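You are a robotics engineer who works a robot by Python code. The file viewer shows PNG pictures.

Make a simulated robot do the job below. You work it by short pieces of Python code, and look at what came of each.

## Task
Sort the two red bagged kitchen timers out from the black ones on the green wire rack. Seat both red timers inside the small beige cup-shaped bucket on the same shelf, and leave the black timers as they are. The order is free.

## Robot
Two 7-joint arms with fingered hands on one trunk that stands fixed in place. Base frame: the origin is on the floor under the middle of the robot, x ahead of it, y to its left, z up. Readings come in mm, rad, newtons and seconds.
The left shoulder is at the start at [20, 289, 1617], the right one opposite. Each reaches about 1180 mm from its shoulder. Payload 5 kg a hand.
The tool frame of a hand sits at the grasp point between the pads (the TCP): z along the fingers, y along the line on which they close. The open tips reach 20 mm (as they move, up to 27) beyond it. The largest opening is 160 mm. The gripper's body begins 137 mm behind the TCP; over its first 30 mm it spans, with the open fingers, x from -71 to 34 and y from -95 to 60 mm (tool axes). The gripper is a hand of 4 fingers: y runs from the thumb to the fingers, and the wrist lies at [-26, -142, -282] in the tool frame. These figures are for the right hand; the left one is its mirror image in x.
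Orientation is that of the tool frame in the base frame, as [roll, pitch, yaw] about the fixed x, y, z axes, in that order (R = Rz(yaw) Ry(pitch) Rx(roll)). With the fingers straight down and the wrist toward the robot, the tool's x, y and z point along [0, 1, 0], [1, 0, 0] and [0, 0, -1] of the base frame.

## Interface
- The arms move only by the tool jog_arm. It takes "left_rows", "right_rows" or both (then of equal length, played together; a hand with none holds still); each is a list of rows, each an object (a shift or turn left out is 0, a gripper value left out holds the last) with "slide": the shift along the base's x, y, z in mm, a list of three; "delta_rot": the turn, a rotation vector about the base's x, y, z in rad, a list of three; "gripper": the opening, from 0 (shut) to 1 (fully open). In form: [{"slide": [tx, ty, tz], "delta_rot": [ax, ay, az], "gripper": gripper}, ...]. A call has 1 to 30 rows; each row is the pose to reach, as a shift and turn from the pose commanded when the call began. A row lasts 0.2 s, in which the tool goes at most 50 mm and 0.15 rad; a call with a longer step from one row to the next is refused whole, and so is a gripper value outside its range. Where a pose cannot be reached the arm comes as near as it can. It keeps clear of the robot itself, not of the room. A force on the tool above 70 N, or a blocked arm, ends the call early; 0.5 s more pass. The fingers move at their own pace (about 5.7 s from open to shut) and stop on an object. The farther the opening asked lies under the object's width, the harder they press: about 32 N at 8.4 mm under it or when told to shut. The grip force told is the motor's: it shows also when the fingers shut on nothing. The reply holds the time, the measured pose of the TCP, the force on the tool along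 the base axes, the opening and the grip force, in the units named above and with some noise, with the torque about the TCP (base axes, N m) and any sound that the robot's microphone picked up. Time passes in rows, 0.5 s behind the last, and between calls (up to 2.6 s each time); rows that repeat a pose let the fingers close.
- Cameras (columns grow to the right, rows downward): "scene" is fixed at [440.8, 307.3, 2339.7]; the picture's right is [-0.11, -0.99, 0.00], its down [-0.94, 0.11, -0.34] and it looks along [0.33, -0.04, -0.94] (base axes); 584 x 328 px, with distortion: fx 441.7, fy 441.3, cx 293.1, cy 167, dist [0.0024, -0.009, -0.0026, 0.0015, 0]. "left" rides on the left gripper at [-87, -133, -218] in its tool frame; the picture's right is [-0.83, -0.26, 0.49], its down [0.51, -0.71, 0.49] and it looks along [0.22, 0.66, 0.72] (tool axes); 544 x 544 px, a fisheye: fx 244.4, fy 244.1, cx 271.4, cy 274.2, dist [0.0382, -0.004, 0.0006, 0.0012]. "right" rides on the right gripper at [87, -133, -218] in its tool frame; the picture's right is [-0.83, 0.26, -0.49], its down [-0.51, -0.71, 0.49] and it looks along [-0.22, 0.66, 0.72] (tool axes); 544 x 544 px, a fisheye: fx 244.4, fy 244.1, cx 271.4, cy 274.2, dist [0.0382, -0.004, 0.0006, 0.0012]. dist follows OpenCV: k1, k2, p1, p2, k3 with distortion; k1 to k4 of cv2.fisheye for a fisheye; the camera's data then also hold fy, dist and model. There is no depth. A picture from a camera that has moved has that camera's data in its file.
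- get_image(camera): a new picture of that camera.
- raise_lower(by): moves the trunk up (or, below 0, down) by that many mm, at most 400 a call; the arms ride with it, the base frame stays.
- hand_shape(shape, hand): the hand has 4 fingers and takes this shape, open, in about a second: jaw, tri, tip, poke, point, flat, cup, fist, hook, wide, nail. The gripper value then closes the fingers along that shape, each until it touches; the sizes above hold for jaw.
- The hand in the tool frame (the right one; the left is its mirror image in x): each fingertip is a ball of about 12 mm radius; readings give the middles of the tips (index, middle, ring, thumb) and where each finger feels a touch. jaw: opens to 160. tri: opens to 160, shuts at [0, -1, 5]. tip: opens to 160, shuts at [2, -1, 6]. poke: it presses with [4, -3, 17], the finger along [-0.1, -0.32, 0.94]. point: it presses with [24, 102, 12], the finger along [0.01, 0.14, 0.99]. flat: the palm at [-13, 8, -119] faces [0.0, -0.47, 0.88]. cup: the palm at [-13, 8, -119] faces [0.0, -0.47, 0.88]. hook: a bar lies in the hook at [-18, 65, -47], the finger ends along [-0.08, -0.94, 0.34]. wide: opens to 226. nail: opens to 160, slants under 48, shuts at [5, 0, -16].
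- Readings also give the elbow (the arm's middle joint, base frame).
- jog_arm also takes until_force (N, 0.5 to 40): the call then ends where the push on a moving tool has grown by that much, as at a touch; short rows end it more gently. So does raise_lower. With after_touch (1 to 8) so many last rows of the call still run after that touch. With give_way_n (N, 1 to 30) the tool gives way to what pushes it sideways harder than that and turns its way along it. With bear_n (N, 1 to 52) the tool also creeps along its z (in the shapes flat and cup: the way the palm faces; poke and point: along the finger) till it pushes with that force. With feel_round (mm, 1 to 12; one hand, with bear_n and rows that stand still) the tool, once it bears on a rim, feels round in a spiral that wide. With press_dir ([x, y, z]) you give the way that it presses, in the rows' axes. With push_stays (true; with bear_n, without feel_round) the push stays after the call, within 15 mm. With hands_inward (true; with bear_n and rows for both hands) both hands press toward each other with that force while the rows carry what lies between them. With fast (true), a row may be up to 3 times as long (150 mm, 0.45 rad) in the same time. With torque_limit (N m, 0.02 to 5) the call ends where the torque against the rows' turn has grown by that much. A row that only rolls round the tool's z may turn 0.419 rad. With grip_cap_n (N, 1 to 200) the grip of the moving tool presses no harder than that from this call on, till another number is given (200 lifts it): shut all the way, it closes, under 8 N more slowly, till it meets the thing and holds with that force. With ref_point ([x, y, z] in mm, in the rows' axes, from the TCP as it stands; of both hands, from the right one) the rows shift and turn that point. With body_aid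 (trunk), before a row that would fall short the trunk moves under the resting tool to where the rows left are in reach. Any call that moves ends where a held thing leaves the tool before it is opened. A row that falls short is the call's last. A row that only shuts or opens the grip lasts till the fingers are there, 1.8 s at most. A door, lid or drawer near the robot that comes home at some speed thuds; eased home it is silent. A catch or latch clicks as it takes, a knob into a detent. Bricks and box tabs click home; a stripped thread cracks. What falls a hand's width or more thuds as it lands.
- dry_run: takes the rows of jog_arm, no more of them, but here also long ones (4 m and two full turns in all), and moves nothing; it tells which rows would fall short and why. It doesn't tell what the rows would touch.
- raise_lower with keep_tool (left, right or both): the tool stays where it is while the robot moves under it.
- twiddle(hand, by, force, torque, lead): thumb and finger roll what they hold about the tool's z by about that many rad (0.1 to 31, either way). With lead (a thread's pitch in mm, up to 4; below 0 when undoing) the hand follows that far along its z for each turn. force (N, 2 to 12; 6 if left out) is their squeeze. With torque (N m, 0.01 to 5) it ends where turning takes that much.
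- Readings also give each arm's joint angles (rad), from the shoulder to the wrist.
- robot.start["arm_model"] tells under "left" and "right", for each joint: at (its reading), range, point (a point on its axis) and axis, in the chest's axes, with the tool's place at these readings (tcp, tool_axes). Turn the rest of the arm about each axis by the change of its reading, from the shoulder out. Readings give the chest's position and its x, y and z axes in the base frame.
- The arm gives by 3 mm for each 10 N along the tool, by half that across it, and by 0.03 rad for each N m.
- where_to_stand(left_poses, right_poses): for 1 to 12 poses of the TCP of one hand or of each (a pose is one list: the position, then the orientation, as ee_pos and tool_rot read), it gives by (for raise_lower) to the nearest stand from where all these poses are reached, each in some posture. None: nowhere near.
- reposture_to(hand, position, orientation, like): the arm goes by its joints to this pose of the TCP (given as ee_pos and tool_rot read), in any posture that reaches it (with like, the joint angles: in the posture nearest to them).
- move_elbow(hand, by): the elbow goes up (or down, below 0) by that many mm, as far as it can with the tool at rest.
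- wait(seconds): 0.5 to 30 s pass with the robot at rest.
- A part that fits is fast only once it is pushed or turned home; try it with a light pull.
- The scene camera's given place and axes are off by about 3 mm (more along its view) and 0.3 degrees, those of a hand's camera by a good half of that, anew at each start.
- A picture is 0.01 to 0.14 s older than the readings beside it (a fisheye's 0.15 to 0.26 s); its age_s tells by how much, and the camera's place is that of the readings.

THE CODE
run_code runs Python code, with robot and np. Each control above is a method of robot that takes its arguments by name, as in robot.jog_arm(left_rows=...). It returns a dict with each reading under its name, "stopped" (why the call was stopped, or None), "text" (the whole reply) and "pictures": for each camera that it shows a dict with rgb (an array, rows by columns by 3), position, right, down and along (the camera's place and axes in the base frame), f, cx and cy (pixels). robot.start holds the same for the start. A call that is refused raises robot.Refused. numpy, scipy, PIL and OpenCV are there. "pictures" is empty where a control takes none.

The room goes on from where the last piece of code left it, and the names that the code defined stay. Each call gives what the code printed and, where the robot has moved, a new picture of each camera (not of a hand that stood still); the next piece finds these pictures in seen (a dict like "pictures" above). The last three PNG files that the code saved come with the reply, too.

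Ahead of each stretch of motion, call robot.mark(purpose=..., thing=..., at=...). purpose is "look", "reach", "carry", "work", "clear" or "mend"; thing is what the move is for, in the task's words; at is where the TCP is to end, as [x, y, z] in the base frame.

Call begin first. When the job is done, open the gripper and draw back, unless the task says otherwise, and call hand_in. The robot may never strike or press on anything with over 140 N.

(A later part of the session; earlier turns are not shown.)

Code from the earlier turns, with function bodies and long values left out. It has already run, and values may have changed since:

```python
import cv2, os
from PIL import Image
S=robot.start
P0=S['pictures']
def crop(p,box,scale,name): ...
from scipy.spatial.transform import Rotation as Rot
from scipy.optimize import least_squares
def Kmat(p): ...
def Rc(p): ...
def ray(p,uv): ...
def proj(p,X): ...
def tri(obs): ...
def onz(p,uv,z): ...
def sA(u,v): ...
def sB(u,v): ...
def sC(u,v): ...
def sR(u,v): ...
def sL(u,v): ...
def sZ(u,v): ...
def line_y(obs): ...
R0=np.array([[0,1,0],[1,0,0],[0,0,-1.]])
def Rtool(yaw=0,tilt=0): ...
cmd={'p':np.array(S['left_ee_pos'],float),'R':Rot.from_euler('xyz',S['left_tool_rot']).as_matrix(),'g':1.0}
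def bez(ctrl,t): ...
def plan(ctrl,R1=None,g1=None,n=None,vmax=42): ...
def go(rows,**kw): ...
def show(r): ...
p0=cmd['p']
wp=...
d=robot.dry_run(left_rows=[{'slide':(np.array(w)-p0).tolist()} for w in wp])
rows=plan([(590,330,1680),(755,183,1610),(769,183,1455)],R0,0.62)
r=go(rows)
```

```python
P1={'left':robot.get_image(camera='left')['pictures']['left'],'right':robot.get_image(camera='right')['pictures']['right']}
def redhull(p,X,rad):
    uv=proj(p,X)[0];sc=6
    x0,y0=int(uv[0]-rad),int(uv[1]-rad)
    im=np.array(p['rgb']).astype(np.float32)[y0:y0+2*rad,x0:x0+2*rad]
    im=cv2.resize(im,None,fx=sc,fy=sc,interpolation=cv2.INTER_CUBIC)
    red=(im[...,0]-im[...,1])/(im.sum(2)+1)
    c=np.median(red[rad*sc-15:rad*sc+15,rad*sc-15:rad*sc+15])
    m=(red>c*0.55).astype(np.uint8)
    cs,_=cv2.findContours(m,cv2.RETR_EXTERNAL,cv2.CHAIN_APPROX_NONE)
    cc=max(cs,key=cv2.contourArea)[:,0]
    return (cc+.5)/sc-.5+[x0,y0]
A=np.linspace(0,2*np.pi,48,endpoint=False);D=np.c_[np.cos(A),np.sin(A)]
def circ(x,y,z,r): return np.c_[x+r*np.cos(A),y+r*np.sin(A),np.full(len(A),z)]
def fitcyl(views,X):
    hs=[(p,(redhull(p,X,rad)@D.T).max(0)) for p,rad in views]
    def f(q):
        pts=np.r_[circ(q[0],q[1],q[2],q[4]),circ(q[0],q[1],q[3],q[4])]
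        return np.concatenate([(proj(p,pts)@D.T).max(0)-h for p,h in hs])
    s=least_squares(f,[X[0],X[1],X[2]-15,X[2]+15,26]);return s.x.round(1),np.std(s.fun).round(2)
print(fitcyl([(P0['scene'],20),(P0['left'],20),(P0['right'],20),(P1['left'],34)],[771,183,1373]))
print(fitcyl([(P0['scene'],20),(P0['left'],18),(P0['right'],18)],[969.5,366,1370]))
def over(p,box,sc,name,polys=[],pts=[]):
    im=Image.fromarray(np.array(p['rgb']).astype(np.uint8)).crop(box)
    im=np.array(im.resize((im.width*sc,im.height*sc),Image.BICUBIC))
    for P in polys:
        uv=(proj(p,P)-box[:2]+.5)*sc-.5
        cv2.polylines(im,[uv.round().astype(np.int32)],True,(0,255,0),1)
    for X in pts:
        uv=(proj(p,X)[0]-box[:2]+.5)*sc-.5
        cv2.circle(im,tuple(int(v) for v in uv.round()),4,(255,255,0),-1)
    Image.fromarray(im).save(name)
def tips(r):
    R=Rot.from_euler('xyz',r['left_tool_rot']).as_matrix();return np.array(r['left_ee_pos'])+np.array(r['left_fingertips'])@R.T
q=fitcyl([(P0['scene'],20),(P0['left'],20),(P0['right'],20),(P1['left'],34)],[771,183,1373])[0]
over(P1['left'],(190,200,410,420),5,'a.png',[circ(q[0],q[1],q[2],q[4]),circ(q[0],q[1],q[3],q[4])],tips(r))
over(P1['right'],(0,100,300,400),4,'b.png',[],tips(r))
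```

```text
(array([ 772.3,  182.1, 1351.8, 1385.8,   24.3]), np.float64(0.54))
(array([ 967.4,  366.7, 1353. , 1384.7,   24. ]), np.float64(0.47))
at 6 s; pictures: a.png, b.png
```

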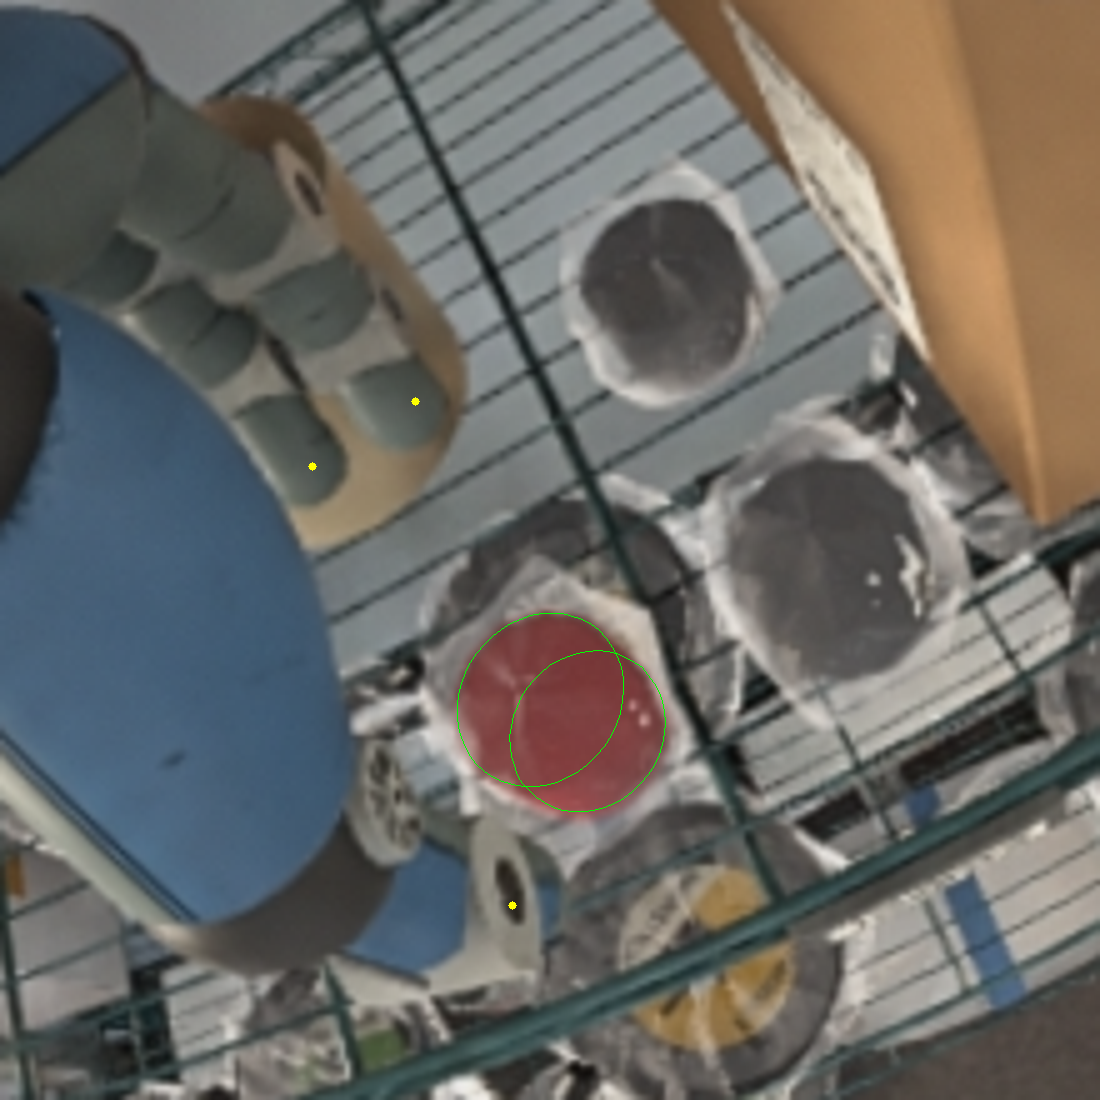

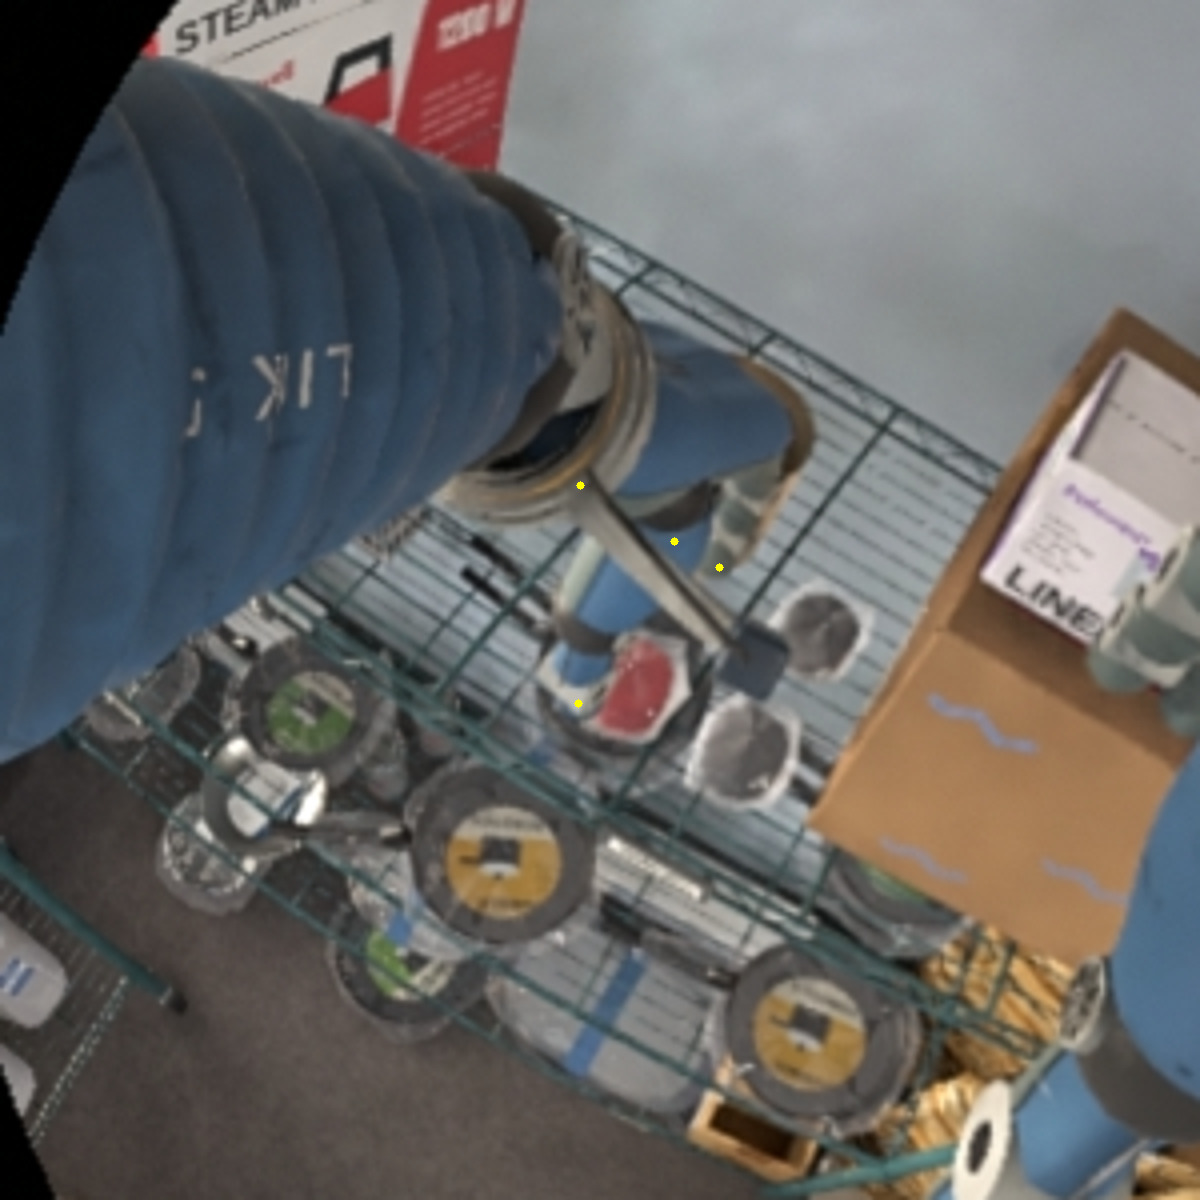

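```python
rr=robot.get_image(camera='left');print(rr['text'])
def toolpt(r,p,uv,xplane):
    R=Rot.from_euler('xyz',r['left_tool_rot']).as_matrix();o,d=ray(p,uv);o=R.T@(o-np.array(r['left_ee_pos']));d=R.T@d
    return (o+d*(xplane-o[0])/d[0]).round(1)
def a5(u,v): return (190+(u+.5)/5-.5,200+(v+.5)/5-.5)
for n,uv in dict(pip=(307,187),dip=(390,303),tip_ip=(510,878),tmcp=(388,800)).items():
    print(n,[toolpt(r,P1['left'],a5(*uv),x).tolist() for x in ((-24,-28) if n in('pip','dip') else (-12,-16,-20))])
# triangulate joints of open left hand at the start
Rs=Rot.from_euler('xyz',S['left_tool_rot']).as_matrix()
for n,o in dict(pip=[sA(207,455),sL(745,722)],dip=[sA(240,476),sL(786,765)],thip=[sA(275,877),sL(893,1168)],thm=[sA(243,815),sL(812,1055)]).items():
    X,e=tri(o);print(n,(Rs.T@(X-S['left_ee_pos'])).round(1),e)
Rs=Rot.from_euler('xyz',S['right_tool_rot']).as_matrix()
for n,o in dict(pip=[sA(1501,313),sR(880,718)],dip=[sA(1462,346),sR(840,762)],thip=[sA(1529,715),sR(735,1162)],thm=[sA(1552,655),sR(813,1048)]).items():
    X,e=tri(o);print('R',n,(Rs.T@(X-S['right_ee_pos'])).round(1),e)
# bucket rim fit in three views
obs=[sZ(u,v) for u,v in [(522,330),(975,330),(750,532),(578,472),(922,457),(590,185),(900,185)]]+[sB(*u) for u in [(341,255),(440,190),(572,290),(480,364),(380,330),(530,222),(380,205)]]+[sC(*u) for u in [(250,355),(370,265),(479,335),(350,420),(290,408),(440,392),(290,290),(440,280)]]
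def f(q): return [np.hypot(*(onz(p,uv,0)[:2]*0+ (lambda o,d:(o+d*(q[2]-o[2])/d[2]))(*ray(p,uv))[:2]-q[:2]))-q[3] for p,uv in obs]
s=least_squares(f,[933,228,1456,63]);print(s.x,s.fun.round(1));B=s.x
pol=[circ(*B),circ(B[0],B[1],1351,53)]
over(P0['scene'],(260,55,350,145),10,'a.png',pol);over(P0['right'],(135,170,225,260),10,'b.png',pol);over(P0['left'],(350,155,440,245),10,'c.png',pol)
```

```text
taken
pip [[-24.0, 93.1, -44.2], [-28.0, 78.3, -55.6]]
dip [[-24.0, 77.1, -12.7], [-28.0, 63.4, -26.2]]
tip_ip [[-12.0, -67.6, -23.3], [-16.0, -71.1, -34.0], [-20.0, -74.6, -44.7]]
tmcp [[-12.0, -61.5, -62.0], [-16.0, -65.3, -70.6], [-20.0, -69.2, -79.1]]
pip [ -1.5 105.7 -43.2] [[13.5, 2.7], [-13.9, 1.4]]
dip [ -1.9 106.2 -10.9] [[12.6, 3.3], [-13.2, 0.6]]
thip [-19.6 -86.4 -38.9] [[-0.4, -0.1], [0.6, 0.0]]
thm [-23.7 -65.1 -78.5] [[0.2, 0.0], [-0.4, 0.1]]
R pip [  5.5 104.5 -45.7] [[-12.4, 6.8], [15.3, -0.4]]
R dip [  7.6 104.1 -11.8] [[-9.7, 6.0], [12.3, -0.8]]
R thip [ 17.6 -83.5 -30.2] [[-0.2, 0.4], [0.7, -0.3]]
R thm [ 26.  -65.4 -78.8] [[-0.6, 0.4], [1.3, -0.1]]
[ 934.31609228  227.46201234 1457.78856007   64.13244678] [ 0.7 -1.1  0.6  3.  -1.2  0.4 -1.8 -0.8 -0.5 -0.1  1.3  0.5 -0.2 -2.9
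  0.6  1.2  1.1 -0.9 -0.  -1.7  1.4  0.5]
at 6 s; pictures: a.png, b.png, c.png
```

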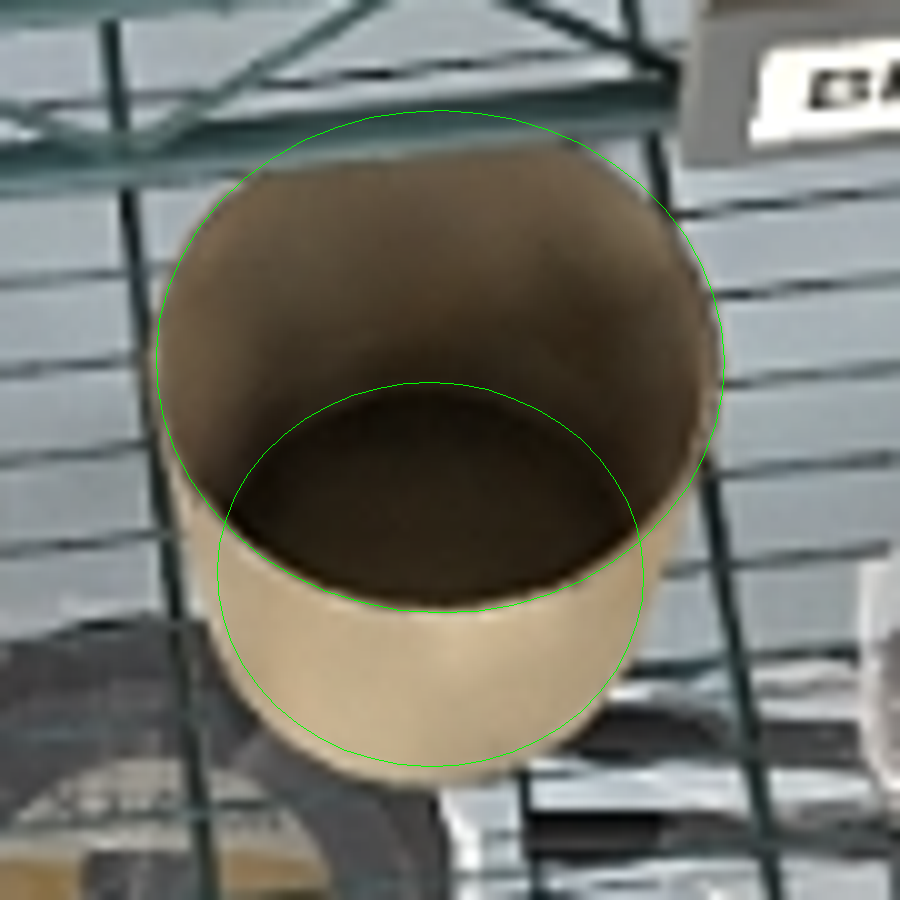

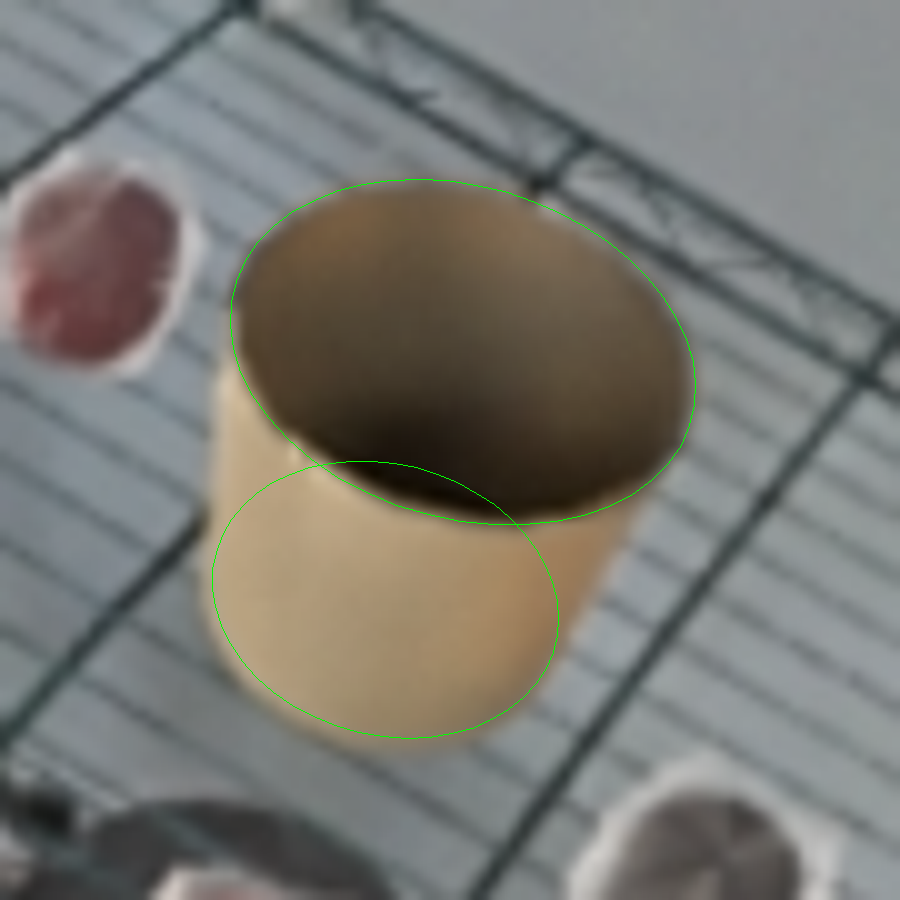

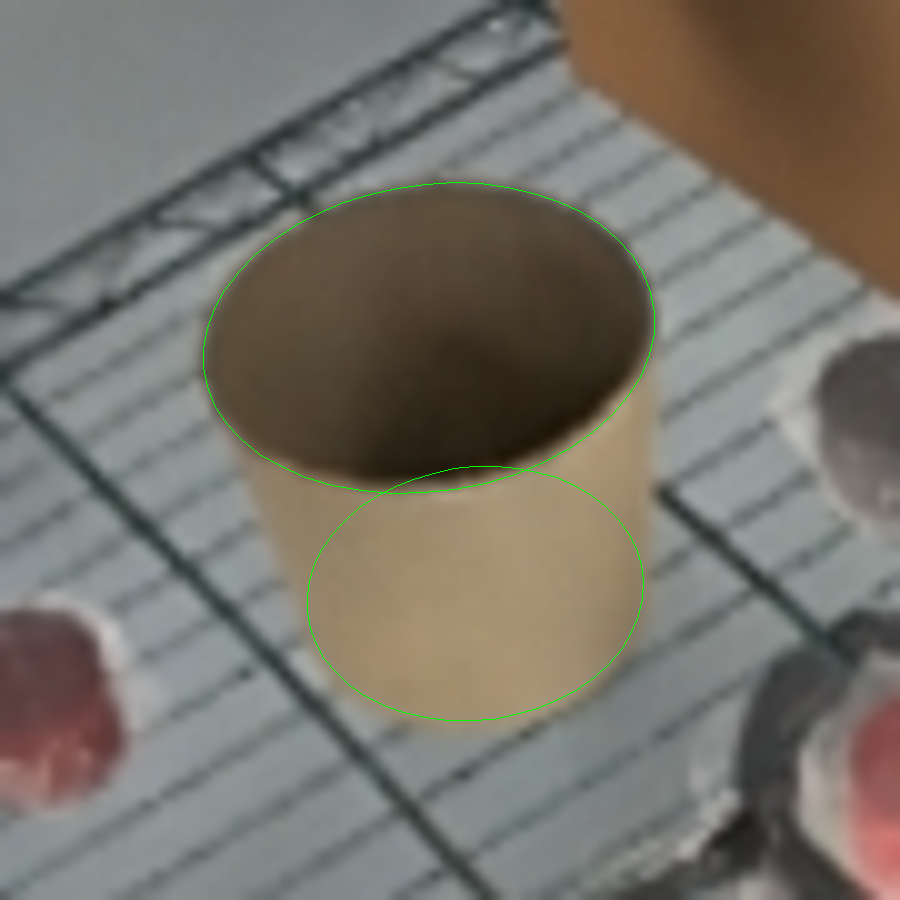

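```python
robot.mark(purpose='reach',thing='near red bagged kitchen timer',at=[772,183,1380])
r=go(plan([(772.5,183,1420),(772.5,183,1379)],R0,0.5,n=6))
P2=r['pictures']
print(P2.keys())
p=robot.get_image(camera='left')['pictures']['left']
over(p,(190,220,370,400),6,'a.png',[circ(q[0],q[1],q[2],q[4]),circ(q[0],q[1],q[3],q[4])],tips(r))
```

```text
stopped: None
time: 8.1
left_ee_pos: [770.2, 182.5, 1381.2]
left_tool_rot: [-3.14, -0.005, 1.566]
left_wrist_force: [-0.4, 0.2, 0.2]
left_torque: [0.02, 0.0, 0.0]
left_finger_gap: 79.8
left_finger_force: 0.1
left_shape: tri
left_fingertips: [[-15.1, 51.9, 6.7], [15.3, 53.8, 5.5], [45.2, -11.8, -87.4], [-0.4, -54.1, 5.2]]
left_joint angles: [2.499, -0.262, -0.054, 1.754, -2.199, 0.147, 2.436]
left_elbow: [305.7, 174.7, 1942.0]
left joints allow a turn about the tool's z of: [2.269, -0.175]
trunk travel left (down, up): [-619.0, 71.0]
chest position: [13.5, -1.5, 1615.9]
chest axes: [[1.0, 0.0, -0.0077], [0.0, 1.0, 0.0001], [0.0077, -0.0001, 1.0]]
dict_keys([])
at 8 s; pictures: scene, left, a.png
```

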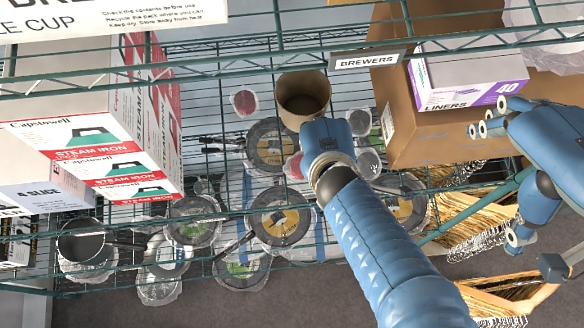

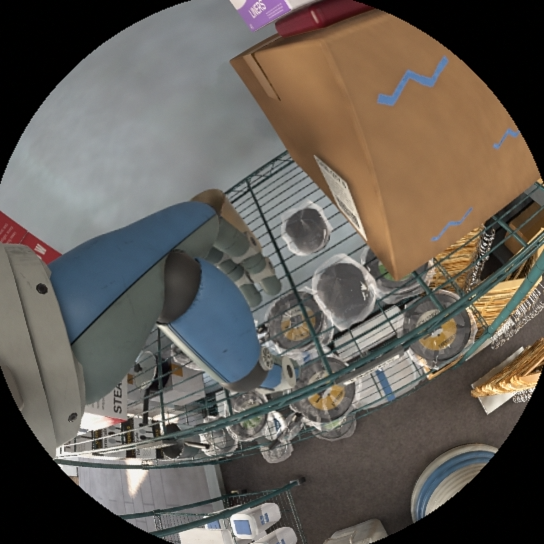

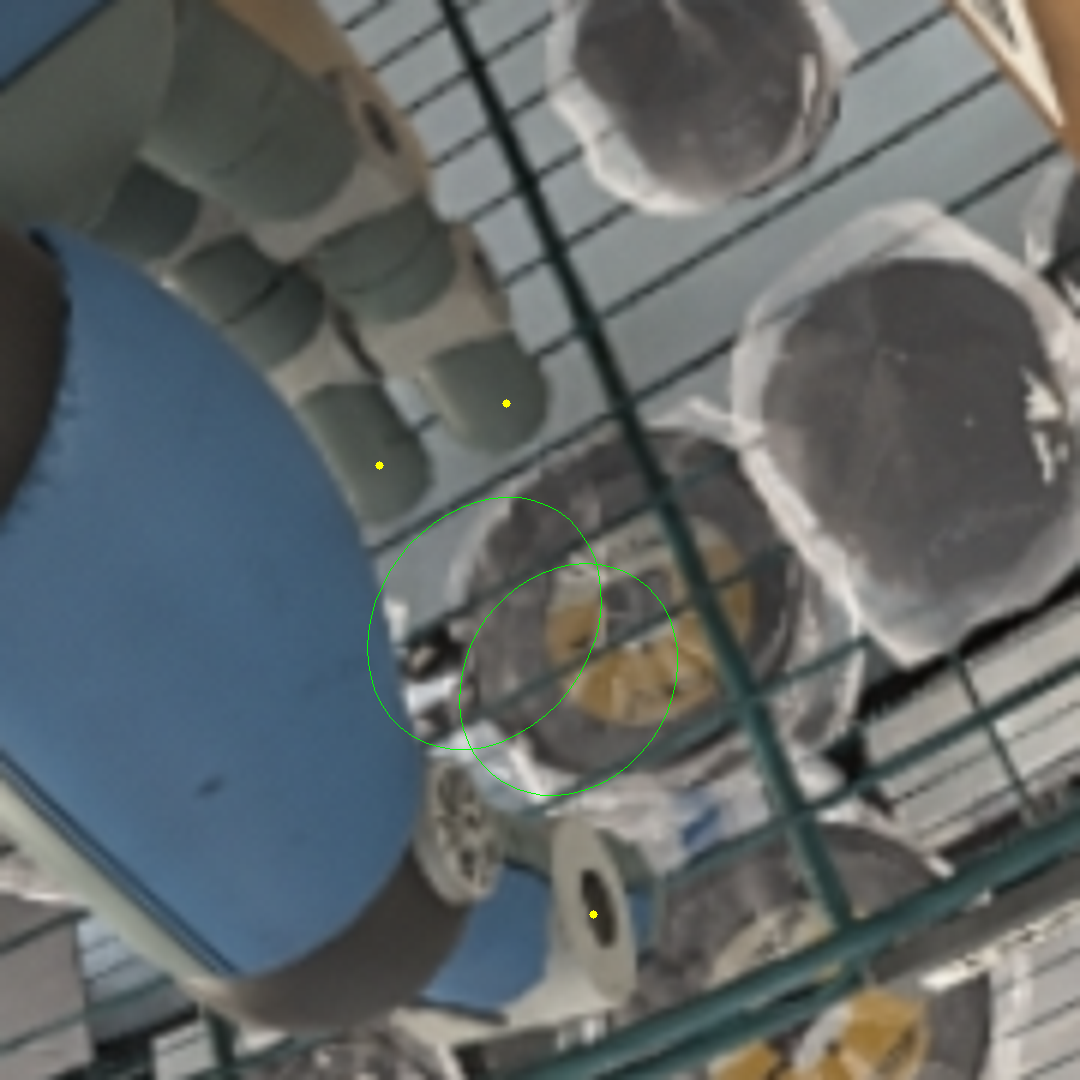

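```python
P2={c:robot.get_image(camera=c)['pictures'][c] for c in ('scene','left','right')}
crop(P2['scene'],(210,50,410,200),8,'a.png')
crop(P2['right'],(90,150,290,350),5,'b.png')
crop(P2['left'],(90,270,290,470),5,'c.png')
print(r['text'])
```

```text
time: 8.1
left_ee_pos: [770.2, 182.5, 1381.2]
left_tool_rot: [-3.14, -0.005, 1.566]
left_wrist_force: [-0.4, 0.2, 0.2]
left_torque: [0.02, 0.0, 0.0]
left_finger_gap: 79.8
left_finger_force: 0.1
left_shape: tri
left_fingertips: [[-15.1, 51.9, 6.7], [15.3, 53.8, 5.5], [45.2, -11.8, -87.4], [-0.4, -54.1, 5.2]]
left_joint angles: [2.499, -0.262, -0.054, 1.754, -2.199, 0.147, 2.436]
left_elbow: [305.7, 174.7, 1942.0]
right_ee_pos: [601.0, -22.5, 1700.9]
right_tool_rot: [-3.14, -0.002, 1.568]
right_wrist_force: [0.3, -0.8, -0.2]
right_torque: [-0.01, 0.02, 0.03]
right_finger_gap: 159.6
right_finger_force: 0.0
right_shape: jaw
right_fingertips: [[11.1, 90.5, 5.2], [-19.2, 91.8, 5.8], [-48.4, 93.4, 0.0], [0.0, -93.4, 3.6]]
right_joint angles: [2.574, 0.367, 1.21, 1.724, 1.871, 1.306, -1.883]
right_elbow: [263.1, -415.4, 1972.1]
left joints allow a turn about the tool's z of: [2.269, -0.175]
trunk travel left (down, up): [-619.0, 71.0]
chest position: [13.5, -1.5, 1615.9]
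chest axes: [[1.0, 0.0, -0.0077], [0.0, 1.0, 0.0001], [0.0077, -0.0001, 1.0]]
at 8 s; pictures: a.png, b.png, c.png
```

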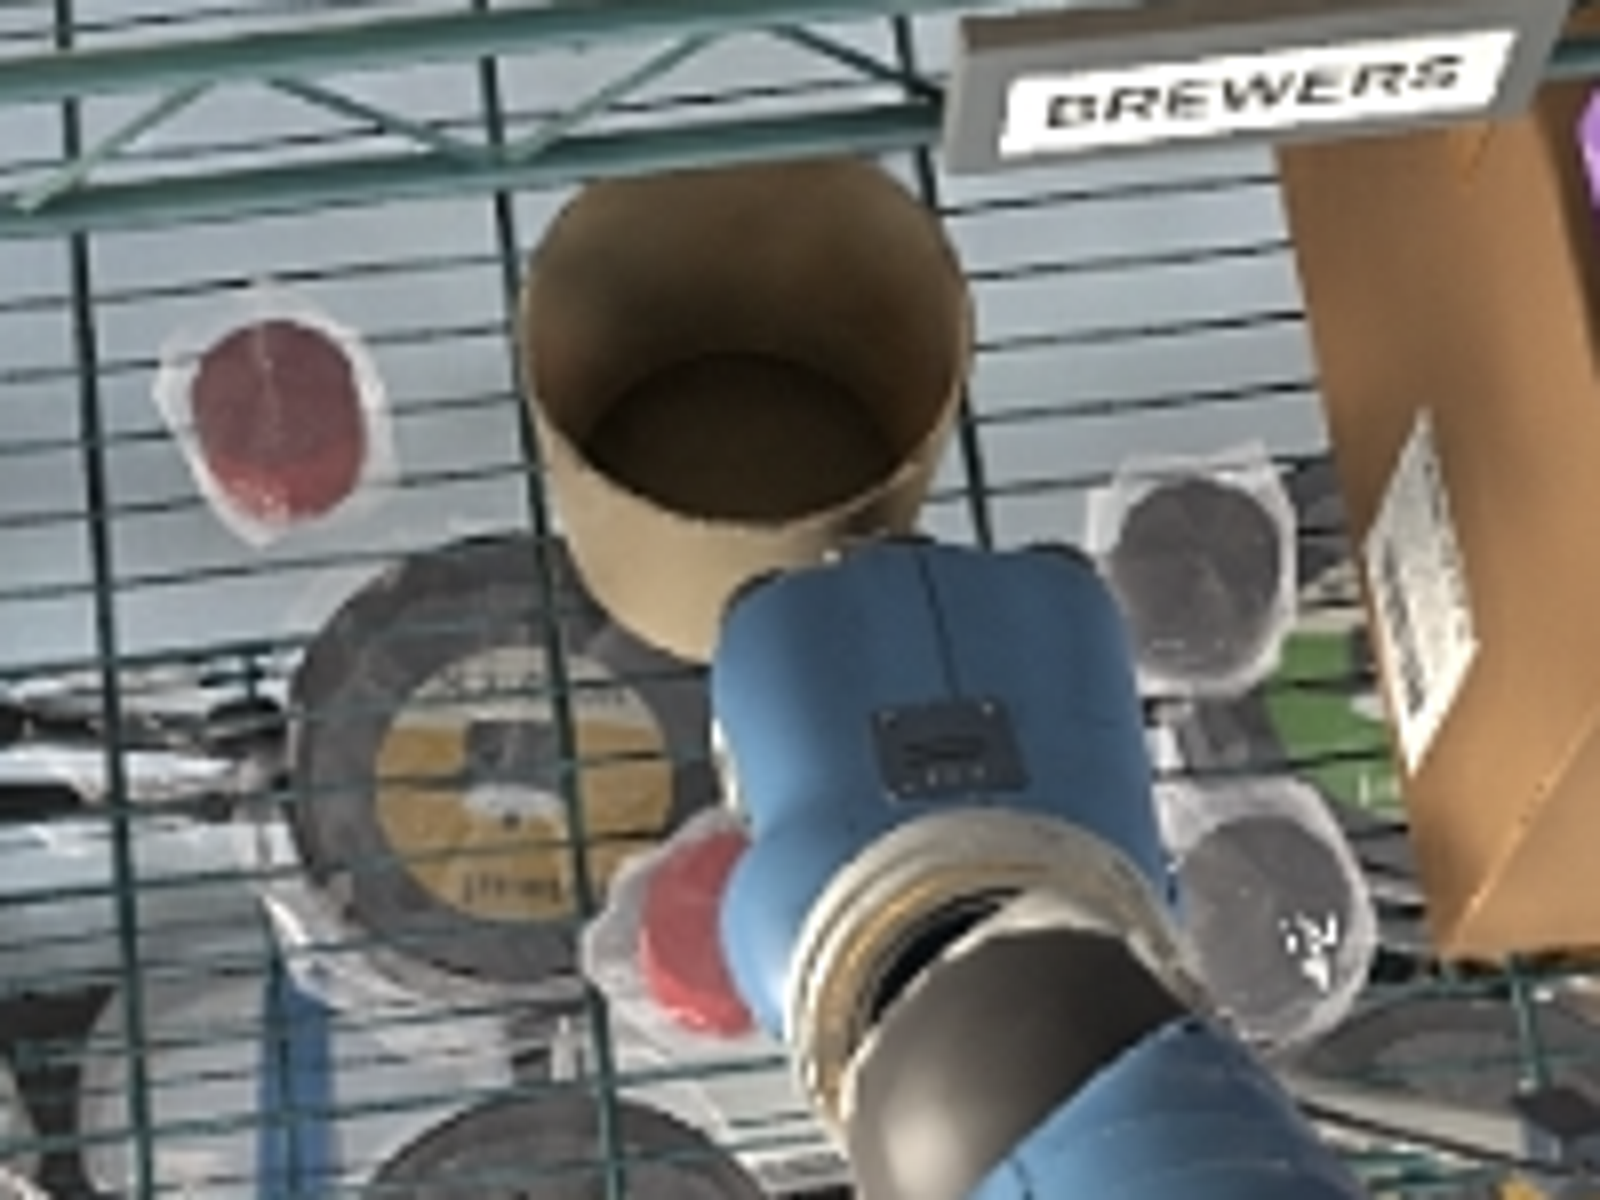

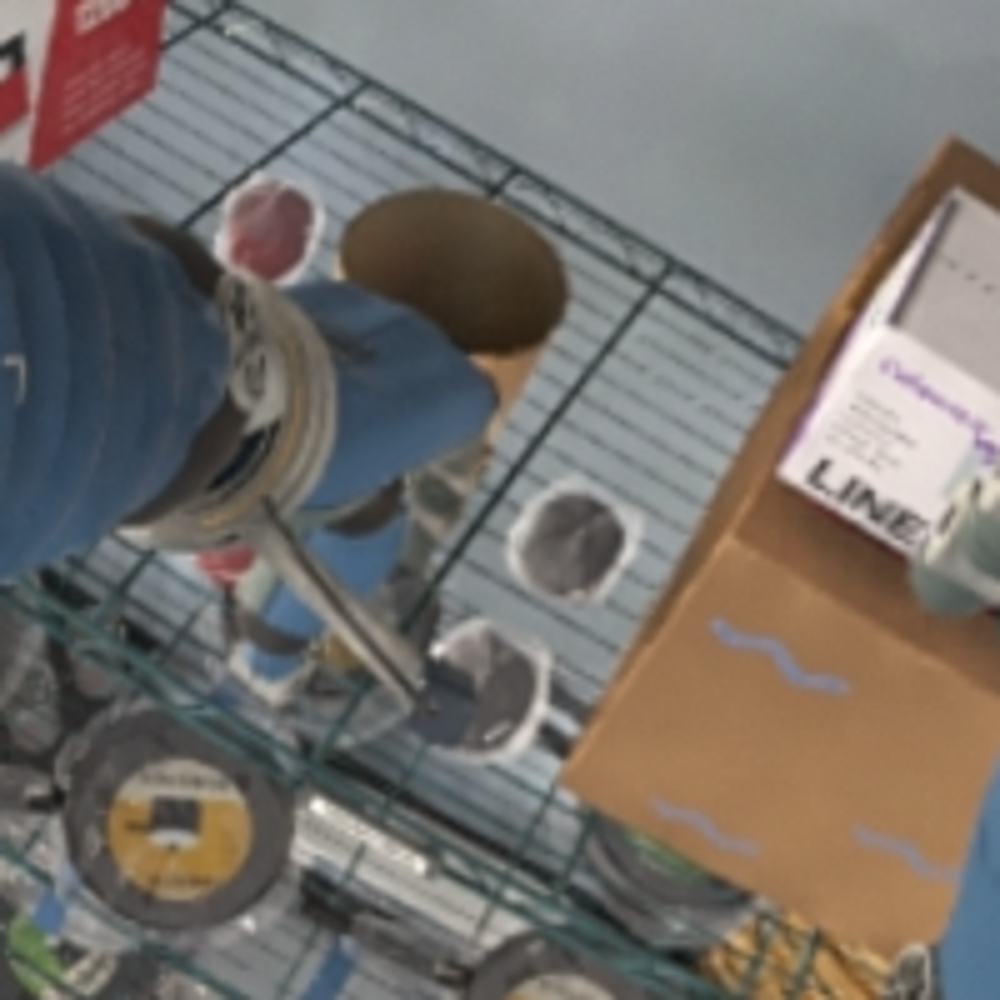

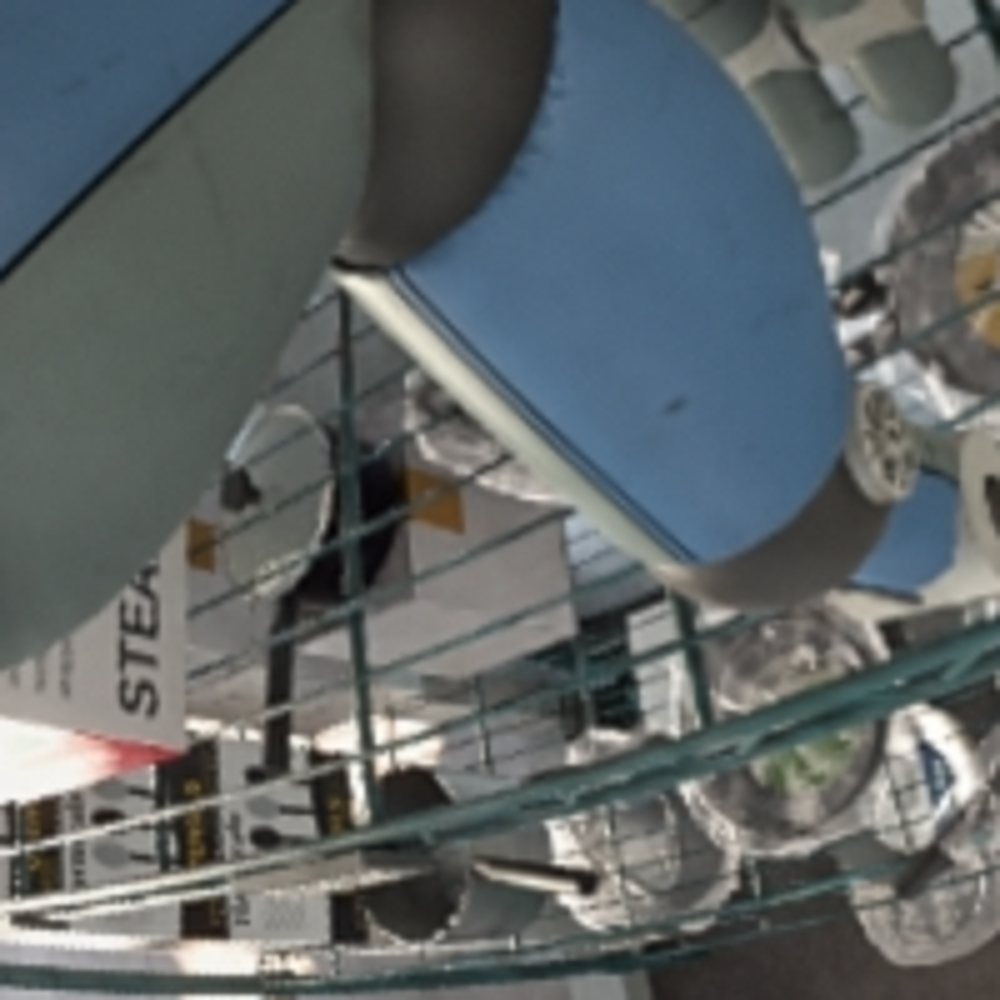

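```python
Rs=Rot.from_euler('xyz',S['left_tool_rot']).as_matrix()
for a in [(207,455),(240,476),(287,516),(313,516)]:
  for b in [(745,722),(786,765)]:
    X,e=tri([sA(*a),sL(*b)]);print(a,b,(Rs.T@(X-S['left_ee_pos'])).round(1),e)
Rs=Rot.from_euler('xyz',S['right_tool_rot']).as_matrix()
for a,b in [((1444,387),(880,718)),((1413,393),(840,762))]:
    X,e=tri([sA(*a),sR(*b)]);print('R',(Rs.T@(X-S['right_ee_pos'])).round(1),e)
h0=(redhull(P0['scene'],[772,182,1370],20)@D.T).max(0);h1=(redhull(P2['scene'],[783,262,1370],20)@D.T).max(0)
sel=(A>np.radians(95))&(A<np.radians(255))
duv=np.linalg.lstsq(D[sel],(h1-h0)[sel],rcond=None)[0];print(duv,(D[sel]@duv-(h1-h0)[sel]).round(1))
T1=onz(P0['scene'],proj(P0['scene'],[772.3,182.1,1369])[0]+duv,1369);print(T1)
pol=[circ(T1[0],T1[1],1351.8,24.3),circ(T1[0],T1[1],1385.8,24.3),circ(*B),circ(B[0],B[1],1351,53)]
over(P2['scene'],(260,55,350,195),8,'a.png',pol)
over(P2['right'],(110,170,220,290),8,'b.png',pol)
over(P0['scene'],(0,120,130,328),6,'c.png',[],tips(S))
```

```text
(207, 455) (745, 722) [ -1.5 105.7 -43.2] [[13.5, 2.7], [-13.9, 1.4]]
(207, 455) (786, 765) [  6.1 114.4 -10.7] [[18.5, 5.8], [-19.0, -0.2]]
(240, 476) (745, 722) [-10.7  95.1 -46.4] [[7.6, 1.2], [-8.1, 1.2]]
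(240, 476) (786, 765) [ -1.9 106.2 -10.9] [[12.6, 3.3], [-13.2, 0.6]]
(287, 516) (745, 722) [-27.2  70.6 -59.6] [[-0.9, -0.1], [1.0, -0.2]]
(287, 516) (786, 765) [-18.1  83.  -23.3] [[3.9, 0.7], [-4.3, 0.5]]
(313, 516) (745, 722) [-31.7  71.5 -56.6] [[-5.2, -0.3], [5.8, -1.4]]
(313, 516) (786, 765) [-22.1  85.8 -17.4] [[-0.3, -0.0], [0.3, -0.1]]
R [ 28.4  72.6 -56.8] [[-0.1, 0.0], [0.1, -0.0]]
R [ 23.3  88.2 -13.7] [[-0.3, 0.2], [0.4, -0.0]]
[-29.72595163  -1.94259856] [-0.1 -0.2 -0.  -0.   0.   0.2  0.  -0.1 -0.1  0.2  0.2  0.4 -0.1 -0.1
 -0.3 -0.3 -0.2  0.   0.2  0.1  0.1  0. ]
[ 784.9  250.3 1369. ]
at 8 s; pictures: a.png, b.png, c.png
```

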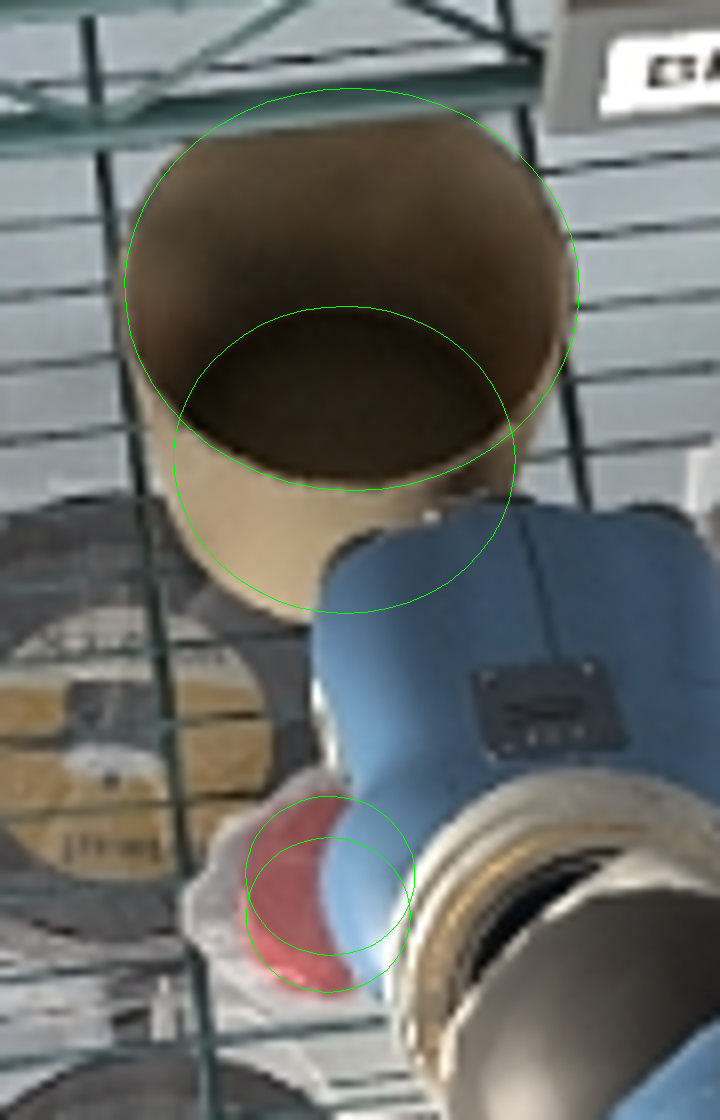

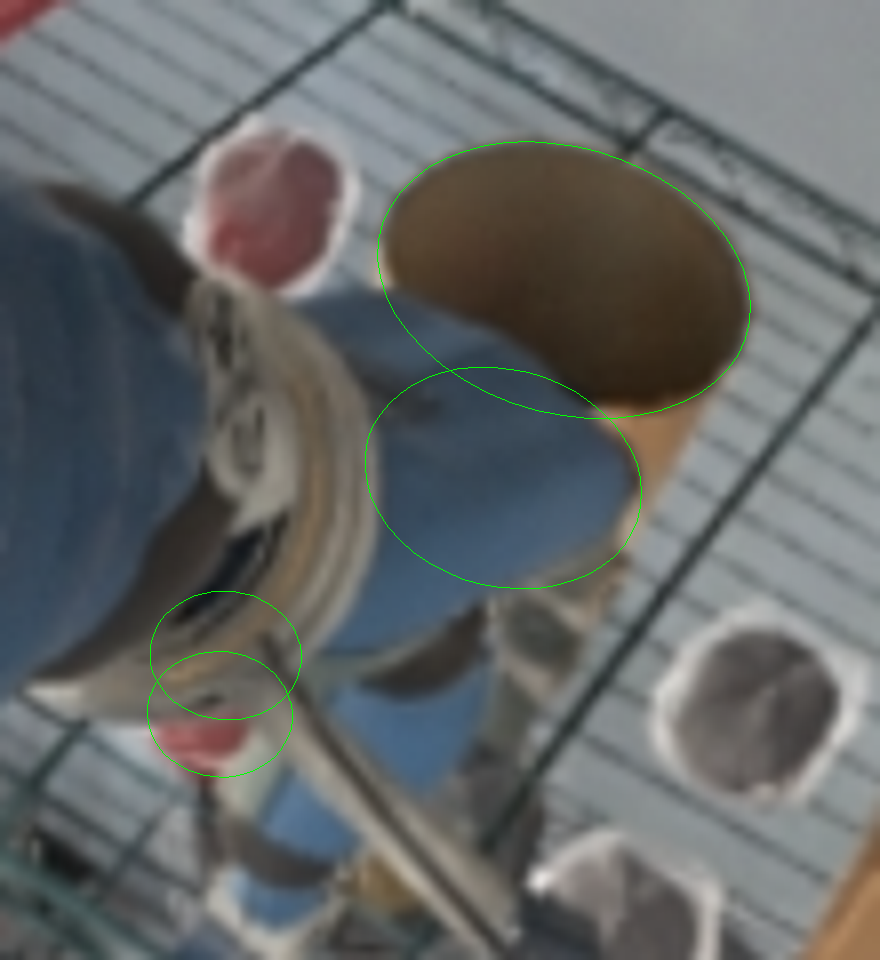

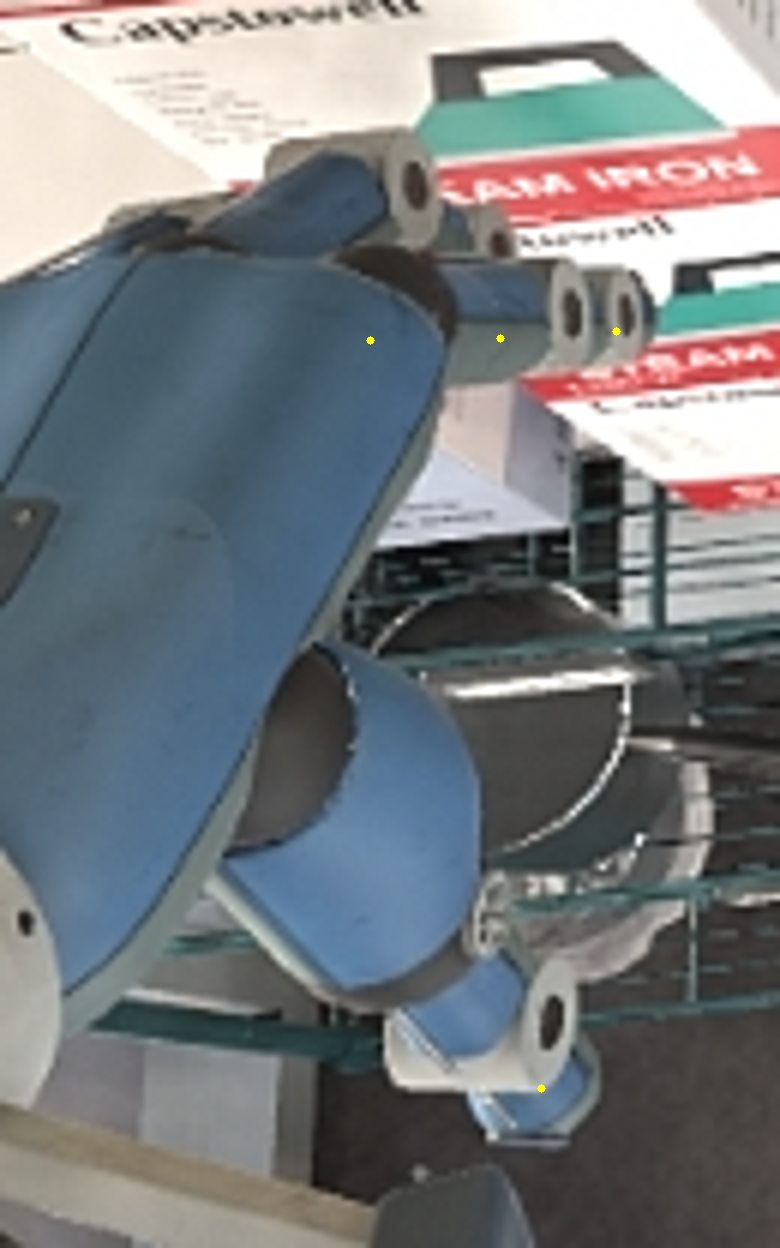

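```python
def toolz(r,p,uv,z):
    R=Rot.from_euler('xyz',r['left_tool_rot']).as_matrix();o,d=ray(p,uv);o=R.T@(o-np.array(r['left_ee_pos']));d=R.T@d
    return (o+d*(z-o[2])/d[2]).round(1)
print('ring',[toolz(r,P2['scene'],sZ(716,v)[1],z).tolist() for z in (-45,-60) for v in (720,800)])
print('mid pip now',[toolz(r,P2['scene'],sZ(880,535)[1],z).tolist() for z in (-40,-55)])
print('mid pip open',[toolz(S,*sA(207,455),z).tolist() for z in (-40,-55)])
Bc=np.array([935,229.])
R1=Rtool(np.radians(-70))
tgt=np.array([T1[0],T1[1],1379.5])-R1[:,1]*1.0+[1,0,0]
rows=plan([(748,183,1425),(765,240,1445),(tgt[0],tgt[1],1455),tgt],R1,0.56,n=18)
rv=np.array(rows[-1]['delta_rot'])
for i,x in enumerate(rows):
    u=np.clip((i+1-0.5)/14.5,0,1);x['delta_rot']=(rv*u*u*(3-2*u)).tolist()
    p=cmd['p']+x['slide'];R=Rot.from_rotvec(x['delta_rot']).as_matrix()@cmd['R']
    g=x['gripper']*80+12
    tp=p+np.array([[-15,g,6],[15,g,6],[0,-g,6]])@R.T
    kn=p+np.array([[27,99,-50],[3,99,-50],[58,50,-60]])@R.T
    print(p.round(),round(np.degrees(x['delta_rot'][2])),(np.linalg.norm(tp[:,:2]-T1[:2],axis=1)-12).round(),(np.linalg.norm(kn[:,:2]-Bc,axis=1)).round())
print(robot.dry_run(left_rows=rows)['text'])
```

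```text
ring [[67.7, 57.8, -45.0], [70.4, 33.8, -45.0], [68.6, 51.4, -60.0], [71.3, 27.8, -60.0]]
mid pip now [[13.9, 112.4, -40.0], [15.8, 105.1, -55.0]]
mid pip open [[19.5, 113.4, -40.0], [11.9, 106.6, -55.0]]
[ 772.  183. 1380.] 0 [79. 54. 82.] [ 67.  77. 114.]
[ 770.  183. 1384.] -2 [80. 54. 82.] [ 69.  81. 113.]
[ 768.  184. 1389.] -6 [81. 55. 81.] [ 72.  86. 112.]
[ 765.  186. 1396.] -10 [81. 57. 79.] [ 76.  92. 111.]
[ 763.  190. 1405.] -16 [81. 57. 75.] [ 81.  99. 108.]
[ 761.  196. 1413.] -23 [79. 57. 69.] [ 85. 106. 105.]
[ 762.  204. 1422.] -30 [76. 56. 61.] [ 89. 111. 101.]
[ 764.  214. 1429.] -37 [70. 53. 53.] [ 92. 116.  97.]
[ 767.  225. 1434.] -44 [63. 50. 47.] [ 94. 118.  92.]
[ 773.  236. 1435.] -51 [56. 47. 43.] [ 95. 119.  86.]
[ 779.  245. 1429.] -57 [50. 46. 43.] [ 96. 120.  81.]
[ 782.  248. 1419.] -62 [47. 46. 44.] [100. 124.  78.]
[ 784.  250. 1408.] -66 [46. 46. 45.] [105. 128.  78.]
[ 785.  251. 1399.] -69 [46. 46. 45.] [108. 132.  78.]
[ 785.  251. 1391.] -70 [46. 46. 45.] [109. 133.  78.]
[ 786.  251. 1385.] -70 [46. 46. 45.] [109. 133.  78.]
[ 786.  251. 1381.] -70 [46. 46. 45.] [109. 133.  78.]
[ 786.  251. 1380.] -70 [46. 46. 45.] [109. 133.  78.]
every row is in reach
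left fingertips at the last pose, as now bent (base frame): [[787.0, 196.0, 1375.0], [816.0, 205.0, 1375.0], [822.0, 276.0, 1468.0], [765.0, 301.0, 1376.0]]
at 8 s; pictures: scene
```

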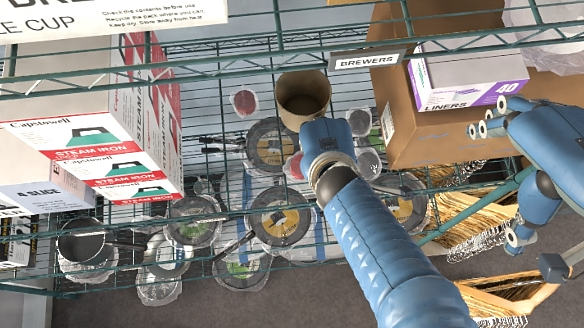

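```python
R1=Rtool(np.radians(-88))
tgt=np.array([T1[0]+0.5,T1[1]+1.0,1381.5])
rows=plan([(745,183,1420),(755,245,1450),(tgt[0]-3,tgt[1],1450),tgt],R1,0.56,n=20)
rv=np.array(rows[-1]['delta_rot'])
for i,x in enumerate(rows):
    u=np.clip((i+1-0.5)/16.5,0,1);x['delta_rot']=(rv*u*u*(3-2*u)).tolist()
    p=cmd['p']+x['slide'];R=Rot.from_rotvec(x['delta_rot']).as_matrix()@cmd['R']
    g=x['gripper']*80+12
    tp=p+np.array([[-15,g,6],[15,g,6],[0,-g,6]])@R.T
    kn=p+np.array([[27,101,-50],[70,55,-50],[70,30,-50]])@R.T
    print(p.round(),round(np.degrees(x['delta_rot'][2])),(np.linalg.norm(tp[:,:2]-T1[:2],axis=1)-12).round(),(np.linalg.norm(kn[:,:2]-Bc,axis=1)).round(),round(np.linalg.norm(tp[0,:2]-[771,97])-12))
print(robot.dry_run(left_rows=rows)['text'])
```

```text
[ 772.  183. 1380.] 0 [79. 54. 82.] [ 65. 110. 135.] 77
[ 770.  183. 1383.] -2 [80. 54. 82.] [ 67. 110. 134.] 74
[ 768.  184. 1387.] -5 [81. 56. 81.] [ 70. 108. 133.] 70
[ 765.  185. 1392.] -10 [82. 57. 79.] [ 75. 105. 130.] 66
[ 762.  188. 1399.] -16 [82. 58. 76.] [ 81. 102. 126.] 61
[ 759.  193. 1407.] -23 [82. 59. 72.] [ 88.  98. 122.] 57
[ 758.  199. 1414.] -30 [80. 59. 66.] [ 95.  95. 117.] 55
[ 757.  207. 1422.] -38 [77. 58. 59.] [103.  91. 112.] 56
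[ 759.  216. 1428.] -46 [72. 56. 53.] [110.  88. 106.] 58
[ 761.  225. 1433.] -54 [66. 52. 47.] [115.  85. 100.] 64
[ 766.  235. 1435.] -62 [59. 48. 44.] [119.  81.  94.] 71
[ 773.  244. 1431.] -69 [52. 46. 44.] [122.  78.  87.] 77
[ 778.  248. 1423.] -75 [49. 45. 44.] [127.  77.  82.] 81
[ 781.  250. 1414.] -80 [47. 45. 45.] [133.  79.  80.] 83
[ 783.  251. 1405.] -84 [47. 46. 45.] [138.  81.  80.] 84
[ 784.  251. 1397.] -87 [46. 46. 46.] [142.  83.  80.] 85
[ 785.  251. 1391.] -88 [46. 46. 46.] [143.  84.  79.] 85
[ 785.  251. 1386.] -88 [46. 46. 46.] [142.  84.  79.] 85
[ 785.  251. 1383.] -88 [46. 46. 46.] [142.  83.  79.] 85
[ 785.  251. 1382.] -88 [46. 46. 46.] [142.  83.  79.] 85
every row is in reach
left fingertips at the last pose, as now bent (base frame): [[770.0, 197.0, 1377.0], [800.0, 198.0, 1377.0], [828.0, 263.0, 1470.0], [781.0, 304.0, 1378.0]]
at 8 s; pictures: scene
```

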